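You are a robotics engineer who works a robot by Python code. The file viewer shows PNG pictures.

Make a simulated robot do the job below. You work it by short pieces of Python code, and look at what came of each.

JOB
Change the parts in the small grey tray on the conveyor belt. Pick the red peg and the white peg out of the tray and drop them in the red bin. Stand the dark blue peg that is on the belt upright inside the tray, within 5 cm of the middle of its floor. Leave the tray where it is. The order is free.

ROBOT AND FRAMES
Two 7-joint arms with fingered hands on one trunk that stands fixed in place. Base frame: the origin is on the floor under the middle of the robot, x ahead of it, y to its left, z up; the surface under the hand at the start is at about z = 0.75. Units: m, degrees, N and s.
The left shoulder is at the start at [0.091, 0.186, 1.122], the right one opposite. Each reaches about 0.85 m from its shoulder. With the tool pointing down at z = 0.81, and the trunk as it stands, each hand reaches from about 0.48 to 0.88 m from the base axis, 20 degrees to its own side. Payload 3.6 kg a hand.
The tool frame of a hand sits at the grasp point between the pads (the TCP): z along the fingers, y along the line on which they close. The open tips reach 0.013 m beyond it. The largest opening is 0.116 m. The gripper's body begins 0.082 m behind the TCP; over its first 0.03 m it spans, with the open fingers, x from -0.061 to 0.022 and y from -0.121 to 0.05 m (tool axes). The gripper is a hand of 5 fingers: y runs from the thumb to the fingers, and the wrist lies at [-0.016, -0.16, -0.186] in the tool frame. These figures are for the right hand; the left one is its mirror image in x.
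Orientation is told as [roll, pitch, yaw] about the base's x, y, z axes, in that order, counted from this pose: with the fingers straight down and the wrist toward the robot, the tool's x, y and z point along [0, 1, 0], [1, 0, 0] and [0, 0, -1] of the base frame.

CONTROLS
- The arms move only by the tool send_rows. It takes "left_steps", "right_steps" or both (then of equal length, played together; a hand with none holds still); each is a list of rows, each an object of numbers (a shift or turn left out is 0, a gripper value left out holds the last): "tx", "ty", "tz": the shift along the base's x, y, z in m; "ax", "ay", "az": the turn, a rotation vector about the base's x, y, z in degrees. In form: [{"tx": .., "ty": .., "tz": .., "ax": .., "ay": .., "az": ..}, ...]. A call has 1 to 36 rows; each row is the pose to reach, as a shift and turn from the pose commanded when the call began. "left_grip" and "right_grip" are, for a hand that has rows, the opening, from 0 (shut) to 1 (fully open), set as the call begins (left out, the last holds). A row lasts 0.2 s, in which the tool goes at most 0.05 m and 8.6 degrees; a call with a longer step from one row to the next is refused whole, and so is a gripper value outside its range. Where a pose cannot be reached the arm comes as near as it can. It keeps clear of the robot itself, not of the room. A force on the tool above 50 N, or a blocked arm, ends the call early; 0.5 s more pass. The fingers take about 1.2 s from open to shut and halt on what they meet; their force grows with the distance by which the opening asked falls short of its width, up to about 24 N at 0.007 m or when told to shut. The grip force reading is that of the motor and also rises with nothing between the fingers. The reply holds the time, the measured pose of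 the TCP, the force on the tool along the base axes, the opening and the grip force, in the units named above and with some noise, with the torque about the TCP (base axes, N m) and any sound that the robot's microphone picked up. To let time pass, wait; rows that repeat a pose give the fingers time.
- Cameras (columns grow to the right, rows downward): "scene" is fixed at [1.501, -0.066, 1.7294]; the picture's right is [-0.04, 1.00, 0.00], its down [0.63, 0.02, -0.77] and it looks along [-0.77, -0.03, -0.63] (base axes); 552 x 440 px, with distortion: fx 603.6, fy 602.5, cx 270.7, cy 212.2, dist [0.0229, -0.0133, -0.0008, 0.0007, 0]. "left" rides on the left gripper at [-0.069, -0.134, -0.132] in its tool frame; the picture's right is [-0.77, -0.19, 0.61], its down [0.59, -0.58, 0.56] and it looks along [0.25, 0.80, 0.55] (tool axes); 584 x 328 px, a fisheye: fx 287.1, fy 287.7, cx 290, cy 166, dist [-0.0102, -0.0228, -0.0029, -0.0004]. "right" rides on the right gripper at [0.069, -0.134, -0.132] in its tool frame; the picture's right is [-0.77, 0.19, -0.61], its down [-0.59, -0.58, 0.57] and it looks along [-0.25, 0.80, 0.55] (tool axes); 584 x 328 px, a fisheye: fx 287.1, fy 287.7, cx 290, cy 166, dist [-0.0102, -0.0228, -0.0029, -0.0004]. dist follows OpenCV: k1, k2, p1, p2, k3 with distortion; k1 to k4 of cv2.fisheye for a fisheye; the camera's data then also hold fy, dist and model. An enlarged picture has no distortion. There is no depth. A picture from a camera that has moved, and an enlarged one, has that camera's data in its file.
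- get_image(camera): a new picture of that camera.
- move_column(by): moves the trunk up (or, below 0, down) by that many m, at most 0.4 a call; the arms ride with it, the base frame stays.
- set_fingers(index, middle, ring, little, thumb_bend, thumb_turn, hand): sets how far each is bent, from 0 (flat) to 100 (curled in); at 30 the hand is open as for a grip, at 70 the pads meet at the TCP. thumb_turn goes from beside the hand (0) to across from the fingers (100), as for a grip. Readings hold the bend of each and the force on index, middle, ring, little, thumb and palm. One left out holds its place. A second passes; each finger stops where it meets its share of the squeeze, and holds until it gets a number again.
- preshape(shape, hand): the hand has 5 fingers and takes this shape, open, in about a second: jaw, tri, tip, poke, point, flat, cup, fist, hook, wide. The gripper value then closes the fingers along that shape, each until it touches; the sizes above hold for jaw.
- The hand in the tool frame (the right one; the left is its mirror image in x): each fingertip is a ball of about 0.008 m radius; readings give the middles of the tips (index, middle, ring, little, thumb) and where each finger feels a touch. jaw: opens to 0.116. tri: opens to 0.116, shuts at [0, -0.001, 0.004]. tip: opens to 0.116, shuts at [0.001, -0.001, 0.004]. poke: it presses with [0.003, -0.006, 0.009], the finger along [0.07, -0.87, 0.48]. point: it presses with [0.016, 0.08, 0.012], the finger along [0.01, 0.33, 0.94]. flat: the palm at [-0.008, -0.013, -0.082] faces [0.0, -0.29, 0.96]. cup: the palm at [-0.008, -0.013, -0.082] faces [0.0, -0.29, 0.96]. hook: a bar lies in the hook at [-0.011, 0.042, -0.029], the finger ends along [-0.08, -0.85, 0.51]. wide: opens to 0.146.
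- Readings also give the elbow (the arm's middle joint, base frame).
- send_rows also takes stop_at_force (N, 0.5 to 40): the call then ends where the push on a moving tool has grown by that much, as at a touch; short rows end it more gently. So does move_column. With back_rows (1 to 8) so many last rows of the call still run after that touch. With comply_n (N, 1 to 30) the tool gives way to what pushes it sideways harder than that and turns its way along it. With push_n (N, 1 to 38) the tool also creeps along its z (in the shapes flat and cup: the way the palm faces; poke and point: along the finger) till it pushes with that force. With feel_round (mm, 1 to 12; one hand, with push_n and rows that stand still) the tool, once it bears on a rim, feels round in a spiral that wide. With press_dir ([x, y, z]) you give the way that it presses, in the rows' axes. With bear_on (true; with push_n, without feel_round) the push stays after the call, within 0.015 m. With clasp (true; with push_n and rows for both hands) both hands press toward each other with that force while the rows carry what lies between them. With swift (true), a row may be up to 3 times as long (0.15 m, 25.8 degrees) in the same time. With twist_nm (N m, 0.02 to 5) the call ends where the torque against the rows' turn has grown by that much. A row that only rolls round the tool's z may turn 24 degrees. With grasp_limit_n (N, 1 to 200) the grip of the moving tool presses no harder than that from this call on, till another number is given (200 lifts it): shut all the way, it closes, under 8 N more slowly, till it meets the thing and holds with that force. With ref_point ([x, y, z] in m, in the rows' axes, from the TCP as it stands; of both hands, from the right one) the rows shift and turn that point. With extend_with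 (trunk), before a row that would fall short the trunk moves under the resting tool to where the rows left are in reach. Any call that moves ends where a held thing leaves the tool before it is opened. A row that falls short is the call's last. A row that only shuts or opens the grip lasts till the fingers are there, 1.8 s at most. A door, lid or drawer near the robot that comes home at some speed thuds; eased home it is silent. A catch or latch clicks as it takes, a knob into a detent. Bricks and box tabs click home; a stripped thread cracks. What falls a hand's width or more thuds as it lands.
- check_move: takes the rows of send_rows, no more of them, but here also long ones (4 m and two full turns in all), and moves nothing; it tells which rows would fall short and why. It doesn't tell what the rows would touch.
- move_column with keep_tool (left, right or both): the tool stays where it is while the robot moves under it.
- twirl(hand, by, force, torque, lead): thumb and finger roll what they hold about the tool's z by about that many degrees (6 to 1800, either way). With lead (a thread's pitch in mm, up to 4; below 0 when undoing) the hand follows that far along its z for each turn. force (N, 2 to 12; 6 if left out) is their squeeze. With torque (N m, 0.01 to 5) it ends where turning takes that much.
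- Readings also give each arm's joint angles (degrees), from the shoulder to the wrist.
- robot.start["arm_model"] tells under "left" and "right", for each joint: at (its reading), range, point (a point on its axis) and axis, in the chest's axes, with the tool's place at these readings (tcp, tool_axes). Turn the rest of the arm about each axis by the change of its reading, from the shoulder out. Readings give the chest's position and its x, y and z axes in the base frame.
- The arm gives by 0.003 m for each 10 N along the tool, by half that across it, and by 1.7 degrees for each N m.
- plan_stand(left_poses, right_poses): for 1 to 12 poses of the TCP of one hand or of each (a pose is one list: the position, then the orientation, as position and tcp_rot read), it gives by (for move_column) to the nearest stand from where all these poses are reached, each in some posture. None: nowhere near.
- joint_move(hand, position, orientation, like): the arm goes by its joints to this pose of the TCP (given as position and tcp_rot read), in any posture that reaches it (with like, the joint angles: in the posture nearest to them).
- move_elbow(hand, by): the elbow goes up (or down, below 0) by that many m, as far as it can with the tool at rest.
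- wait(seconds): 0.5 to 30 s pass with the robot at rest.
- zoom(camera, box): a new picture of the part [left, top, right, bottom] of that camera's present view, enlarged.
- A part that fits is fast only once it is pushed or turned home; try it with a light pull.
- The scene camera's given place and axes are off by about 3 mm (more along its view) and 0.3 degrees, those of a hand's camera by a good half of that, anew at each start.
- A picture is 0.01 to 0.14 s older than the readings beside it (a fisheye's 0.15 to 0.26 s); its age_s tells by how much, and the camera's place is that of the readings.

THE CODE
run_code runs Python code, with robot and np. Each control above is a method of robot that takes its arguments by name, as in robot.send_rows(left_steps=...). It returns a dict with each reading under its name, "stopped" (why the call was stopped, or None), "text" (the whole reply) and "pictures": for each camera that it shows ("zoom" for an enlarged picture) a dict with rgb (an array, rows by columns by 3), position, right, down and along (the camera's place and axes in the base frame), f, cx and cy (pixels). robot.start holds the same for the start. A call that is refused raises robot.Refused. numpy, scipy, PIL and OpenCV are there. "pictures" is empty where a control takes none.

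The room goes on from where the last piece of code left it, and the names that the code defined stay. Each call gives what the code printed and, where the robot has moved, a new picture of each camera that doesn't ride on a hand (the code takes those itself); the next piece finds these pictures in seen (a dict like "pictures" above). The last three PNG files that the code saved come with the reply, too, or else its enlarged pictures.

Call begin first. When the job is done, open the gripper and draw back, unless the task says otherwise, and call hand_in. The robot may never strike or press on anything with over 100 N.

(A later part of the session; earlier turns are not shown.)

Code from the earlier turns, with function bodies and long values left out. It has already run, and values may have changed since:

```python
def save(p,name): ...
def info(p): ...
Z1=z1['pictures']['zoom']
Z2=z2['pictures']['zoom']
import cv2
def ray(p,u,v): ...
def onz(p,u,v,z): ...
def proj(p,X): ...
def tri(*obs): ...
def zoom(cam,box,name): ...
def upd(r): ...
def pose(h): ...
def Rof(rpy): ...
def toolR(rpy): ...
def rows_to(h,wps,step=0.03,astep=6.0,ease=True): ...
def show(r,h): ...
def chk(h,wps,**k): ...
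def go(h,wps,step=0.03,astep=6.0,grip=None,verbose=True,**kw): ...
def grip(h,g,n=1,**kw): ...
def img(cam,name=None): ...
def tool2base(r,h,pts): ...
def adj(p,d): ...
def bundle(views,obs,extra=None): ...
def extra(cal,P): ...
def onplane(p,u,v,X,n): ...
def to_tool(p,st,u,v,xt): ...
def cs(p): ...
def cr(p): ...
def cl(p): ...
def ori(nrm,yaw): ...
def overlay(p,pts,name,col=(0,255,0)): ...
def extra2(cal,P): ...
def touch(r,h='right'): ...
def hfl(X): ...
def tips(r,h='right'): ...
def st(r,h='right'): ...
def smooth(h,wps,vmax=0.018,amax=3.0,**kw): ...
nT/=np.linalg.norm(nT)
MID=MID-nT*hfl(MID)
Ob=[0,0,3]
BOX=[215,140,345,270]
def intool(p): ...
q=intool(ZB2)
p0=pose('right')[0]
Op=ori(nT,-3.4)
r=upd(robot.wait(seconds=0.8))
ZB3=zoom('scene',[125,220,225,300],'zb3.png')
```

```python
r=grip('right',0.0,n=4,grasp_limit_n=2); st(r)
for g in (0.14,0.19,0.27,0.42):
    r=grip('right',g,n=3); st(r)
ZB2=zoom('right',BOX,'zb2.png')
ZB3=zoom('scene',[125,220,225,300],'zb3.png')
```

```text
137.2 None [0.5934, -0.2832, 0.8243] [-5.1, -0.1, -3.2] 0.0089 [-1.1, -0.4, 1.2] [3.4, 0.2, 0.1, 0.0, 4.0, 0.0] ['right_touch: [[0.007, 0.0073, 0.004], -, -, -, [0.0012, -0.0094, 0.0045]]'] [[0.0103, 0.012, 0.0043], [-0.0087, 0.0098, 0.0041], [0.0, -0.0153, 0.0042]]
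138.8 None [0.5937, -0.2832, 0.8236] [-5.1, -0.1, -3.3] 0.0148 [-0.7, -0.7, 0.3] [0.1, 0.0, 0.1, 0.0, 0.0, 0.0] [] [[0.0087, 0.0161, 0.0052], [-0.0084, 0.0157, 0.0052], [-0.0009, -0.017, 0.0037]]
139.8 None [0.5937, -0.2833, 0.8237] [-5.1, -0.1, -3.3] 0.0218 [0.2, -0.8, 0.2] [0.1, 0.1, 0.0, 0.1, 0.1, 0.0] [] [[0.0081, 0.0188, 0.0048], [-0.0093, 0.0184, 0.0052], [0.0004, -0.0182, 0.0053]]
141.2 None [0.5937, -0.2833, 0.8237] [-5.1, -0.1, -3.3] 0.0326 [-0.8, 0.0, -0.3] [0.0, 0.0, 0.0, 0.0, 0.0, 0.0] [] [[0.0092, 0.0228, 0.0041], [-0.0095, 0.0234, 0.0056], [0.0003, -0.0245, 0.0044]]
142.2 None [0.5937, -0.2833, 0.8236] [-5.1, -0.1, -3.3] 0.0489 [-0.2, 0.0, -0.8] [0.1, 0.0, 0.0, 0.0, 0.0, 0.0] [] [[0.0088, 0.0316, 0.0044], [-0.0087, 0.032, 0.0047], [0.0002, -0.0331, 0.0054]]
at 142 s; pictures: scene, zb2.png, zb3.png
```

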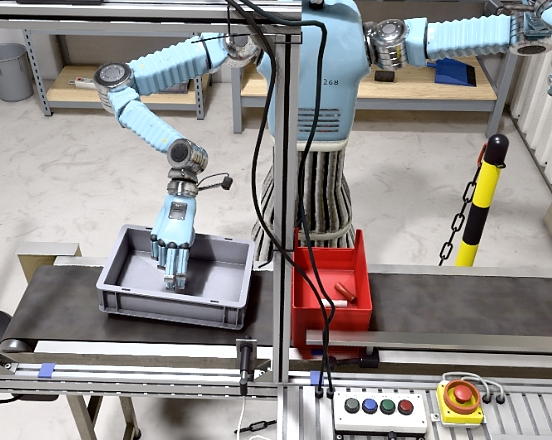

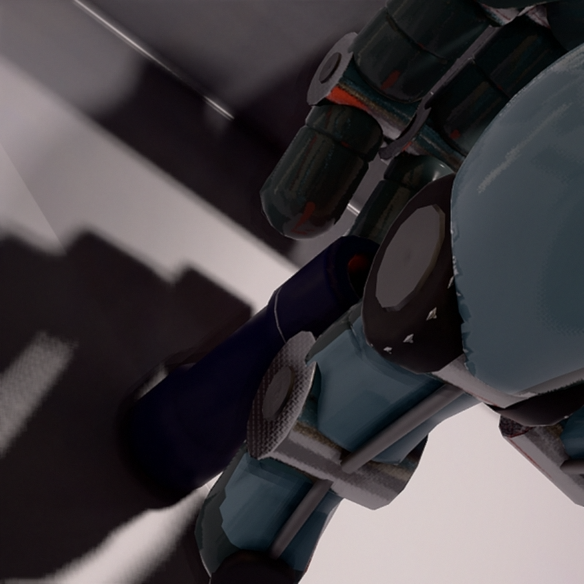

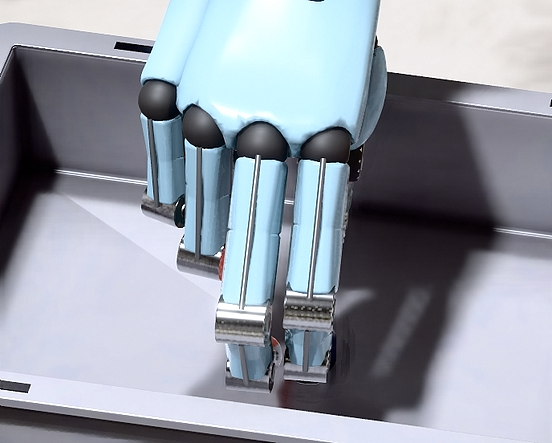

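```python
p0=pose('right')[0]
r=go('right',[(p0+nT*0.04,Op)],step=0.004,verbose=False); st(r)
r=go('right',[(p0+nT*0.13,Op)],step=0.015,verbose=False); st(r)
r=grip('right',1.0,n=2,grasp_limit_n=200); st(r)
F1=zoom('right',[120,170,300,328],'f1.png')
r=go('right',[([0.52,-0.37,1.08],[0,0,0])],step=0.02,verbose=False); st(r)
F2=zoom('scene',[85,205,275,345],'f2.png')
F3=zoom('scene',[270,215,460,365],'f3.png')
```

```text
144.6 None [0.5928, -0.28, 0.8625] [-5.7, -0.2, -3.2] 0.0489 [-0.5, 0.9, -0.4] [0.0, 0.0, 0.0, 0.0, 0.0, 0.0] [] [[0.0088, 0.0316, 0.0044], [-0.0087, 0.032, 0.0047], [0.0002, -0.0331, 0.0054]]
146.4 None [0.5948, -0.2718, 0.953] [-5.7, -0.1, -3.8] 0.0489 [0.5, 0.2, -0.5] [0.0, 0.1, 0.0, 0.0, 0.1, 0.0] [] [[0.0088, 0.0316, 0.0044], [-0.0087, 0.032, 0.0047], [0.0002, -0.0331, 0.0054]]
147.9 None [0.5951, -0.2715, 0.9534] [-5.7, -0.1, -3.7] 0.1154 [0.1, -1.5, -0.3] [0.1, 0.0, 0.0, 0.1, 0.0, 0.1] [] [[0.0088, 0.0662, 0.0049], [-0.0091, 0.0659, 0.0051], [0.0004, -0.0665, 0.0042]]
150.2 None [0.5205, -0.3707, 1.0808] [0.0, -0.1, 0.2] 0.1154 [0.5, 0.5, -0.1] [0.0, 0.1, 0.0, 0.1, 0.0, 0.0] [] [[0.0088, 0.0662, 0.0049], [-0.0091, 0.0659, 0.0051], [0.0004, -0.0665, 0.0042]]
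at 150 s; pictures: scene, f1.png, f2.png, f3.png
```

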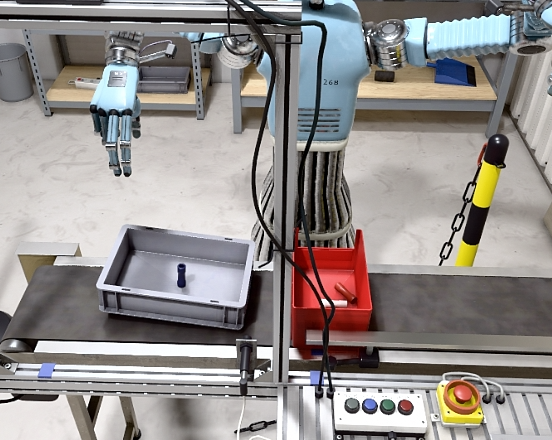

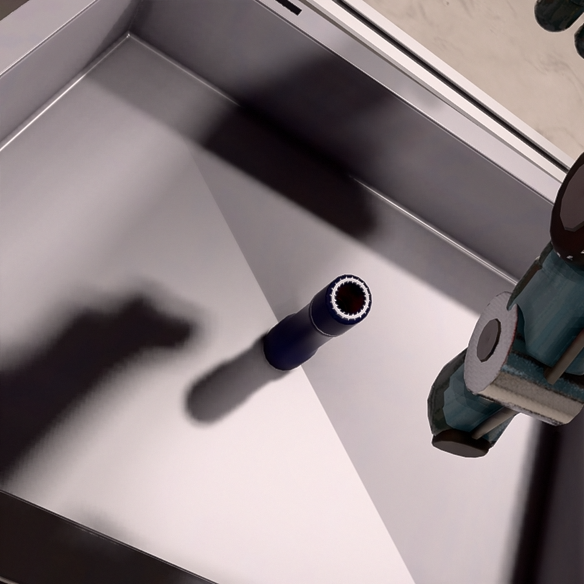

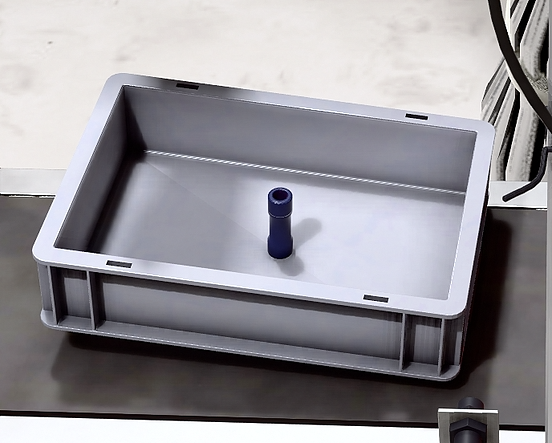

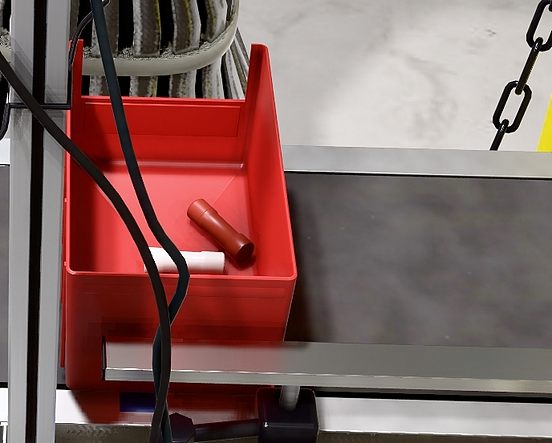

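```python
top=tri((cs(F2),280,193),(cr(F1),350,298)); bot=tri((cs(F2),280,251),(cr(F1),286,348)); print(top,bot)
axs=top[0]-bot[0]; L=np.linalg.norm(axs); print('len',L,'tilt to floor normal',np.degrees(np.arccos(axs@nT/L)),'to vertical',np.degrees(np.arccos(axs[2]/L)),'from middle',np.linalg.norm((bot[0]-MID)[:2]),hfl(bot[0]))
r=upd(robot.wait(seconds=15)); print(touch(r))
F4=zoom('scene',[85,205,275,345],'f4.png')
def shift(A_,B_,box):
    g=lambda p:cv2.cvtColor(np.asarray(p['rgb']).astype(np.uint8),cv2.COLOR_RGB2GRAY).astype(np.float32)[box[1]:box[3],box[0]:box[2]]
    return np.round(cv2.phaseCorrelate(g(A_),g(B_))[0],2)
print('peg shift px',shift(F2,F4,(250,175,314,271)),'tray corners',shift(Z1,F4,(20,220,148,348)),shift(Z1,F4,(400,90,510,170)),'bin',shift(Z2,F3,(230,20,330,300)))
```

```text
(array([ 0.5925, -0.28  ,  0.842 ]), [0.0003, 0.0003]) (array([ 0.5928, -0.2861,  0.7819]), [0.0009, 0.0009])
len 0.06040951911743704 tilt to floor normal 0.6466520913212802 to vertical 5.802488478180731 from middle 0.002404611510817568 -0.0004884496468525299
[]
peg shift px [-0.    0.01] tray corners [0.29 0.01] [-0.05 -0.03] bin [ 0.02 -0.02]
at 165 s; pictures: scene, f4.png
```

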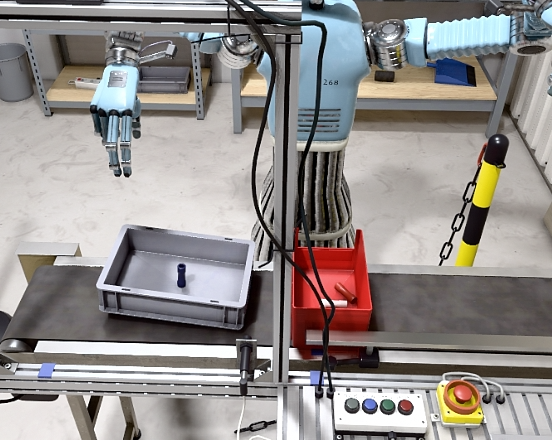

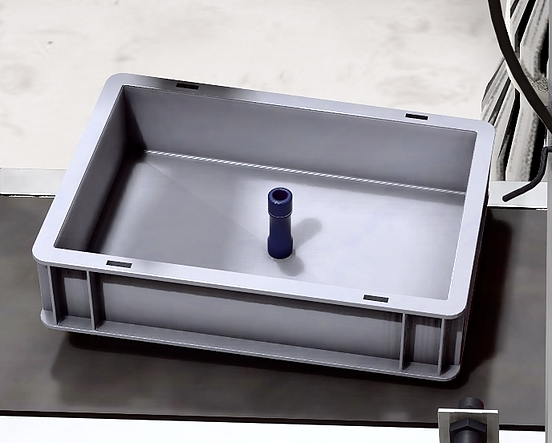

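Request:
hand_in()

```text
Handed in.
```

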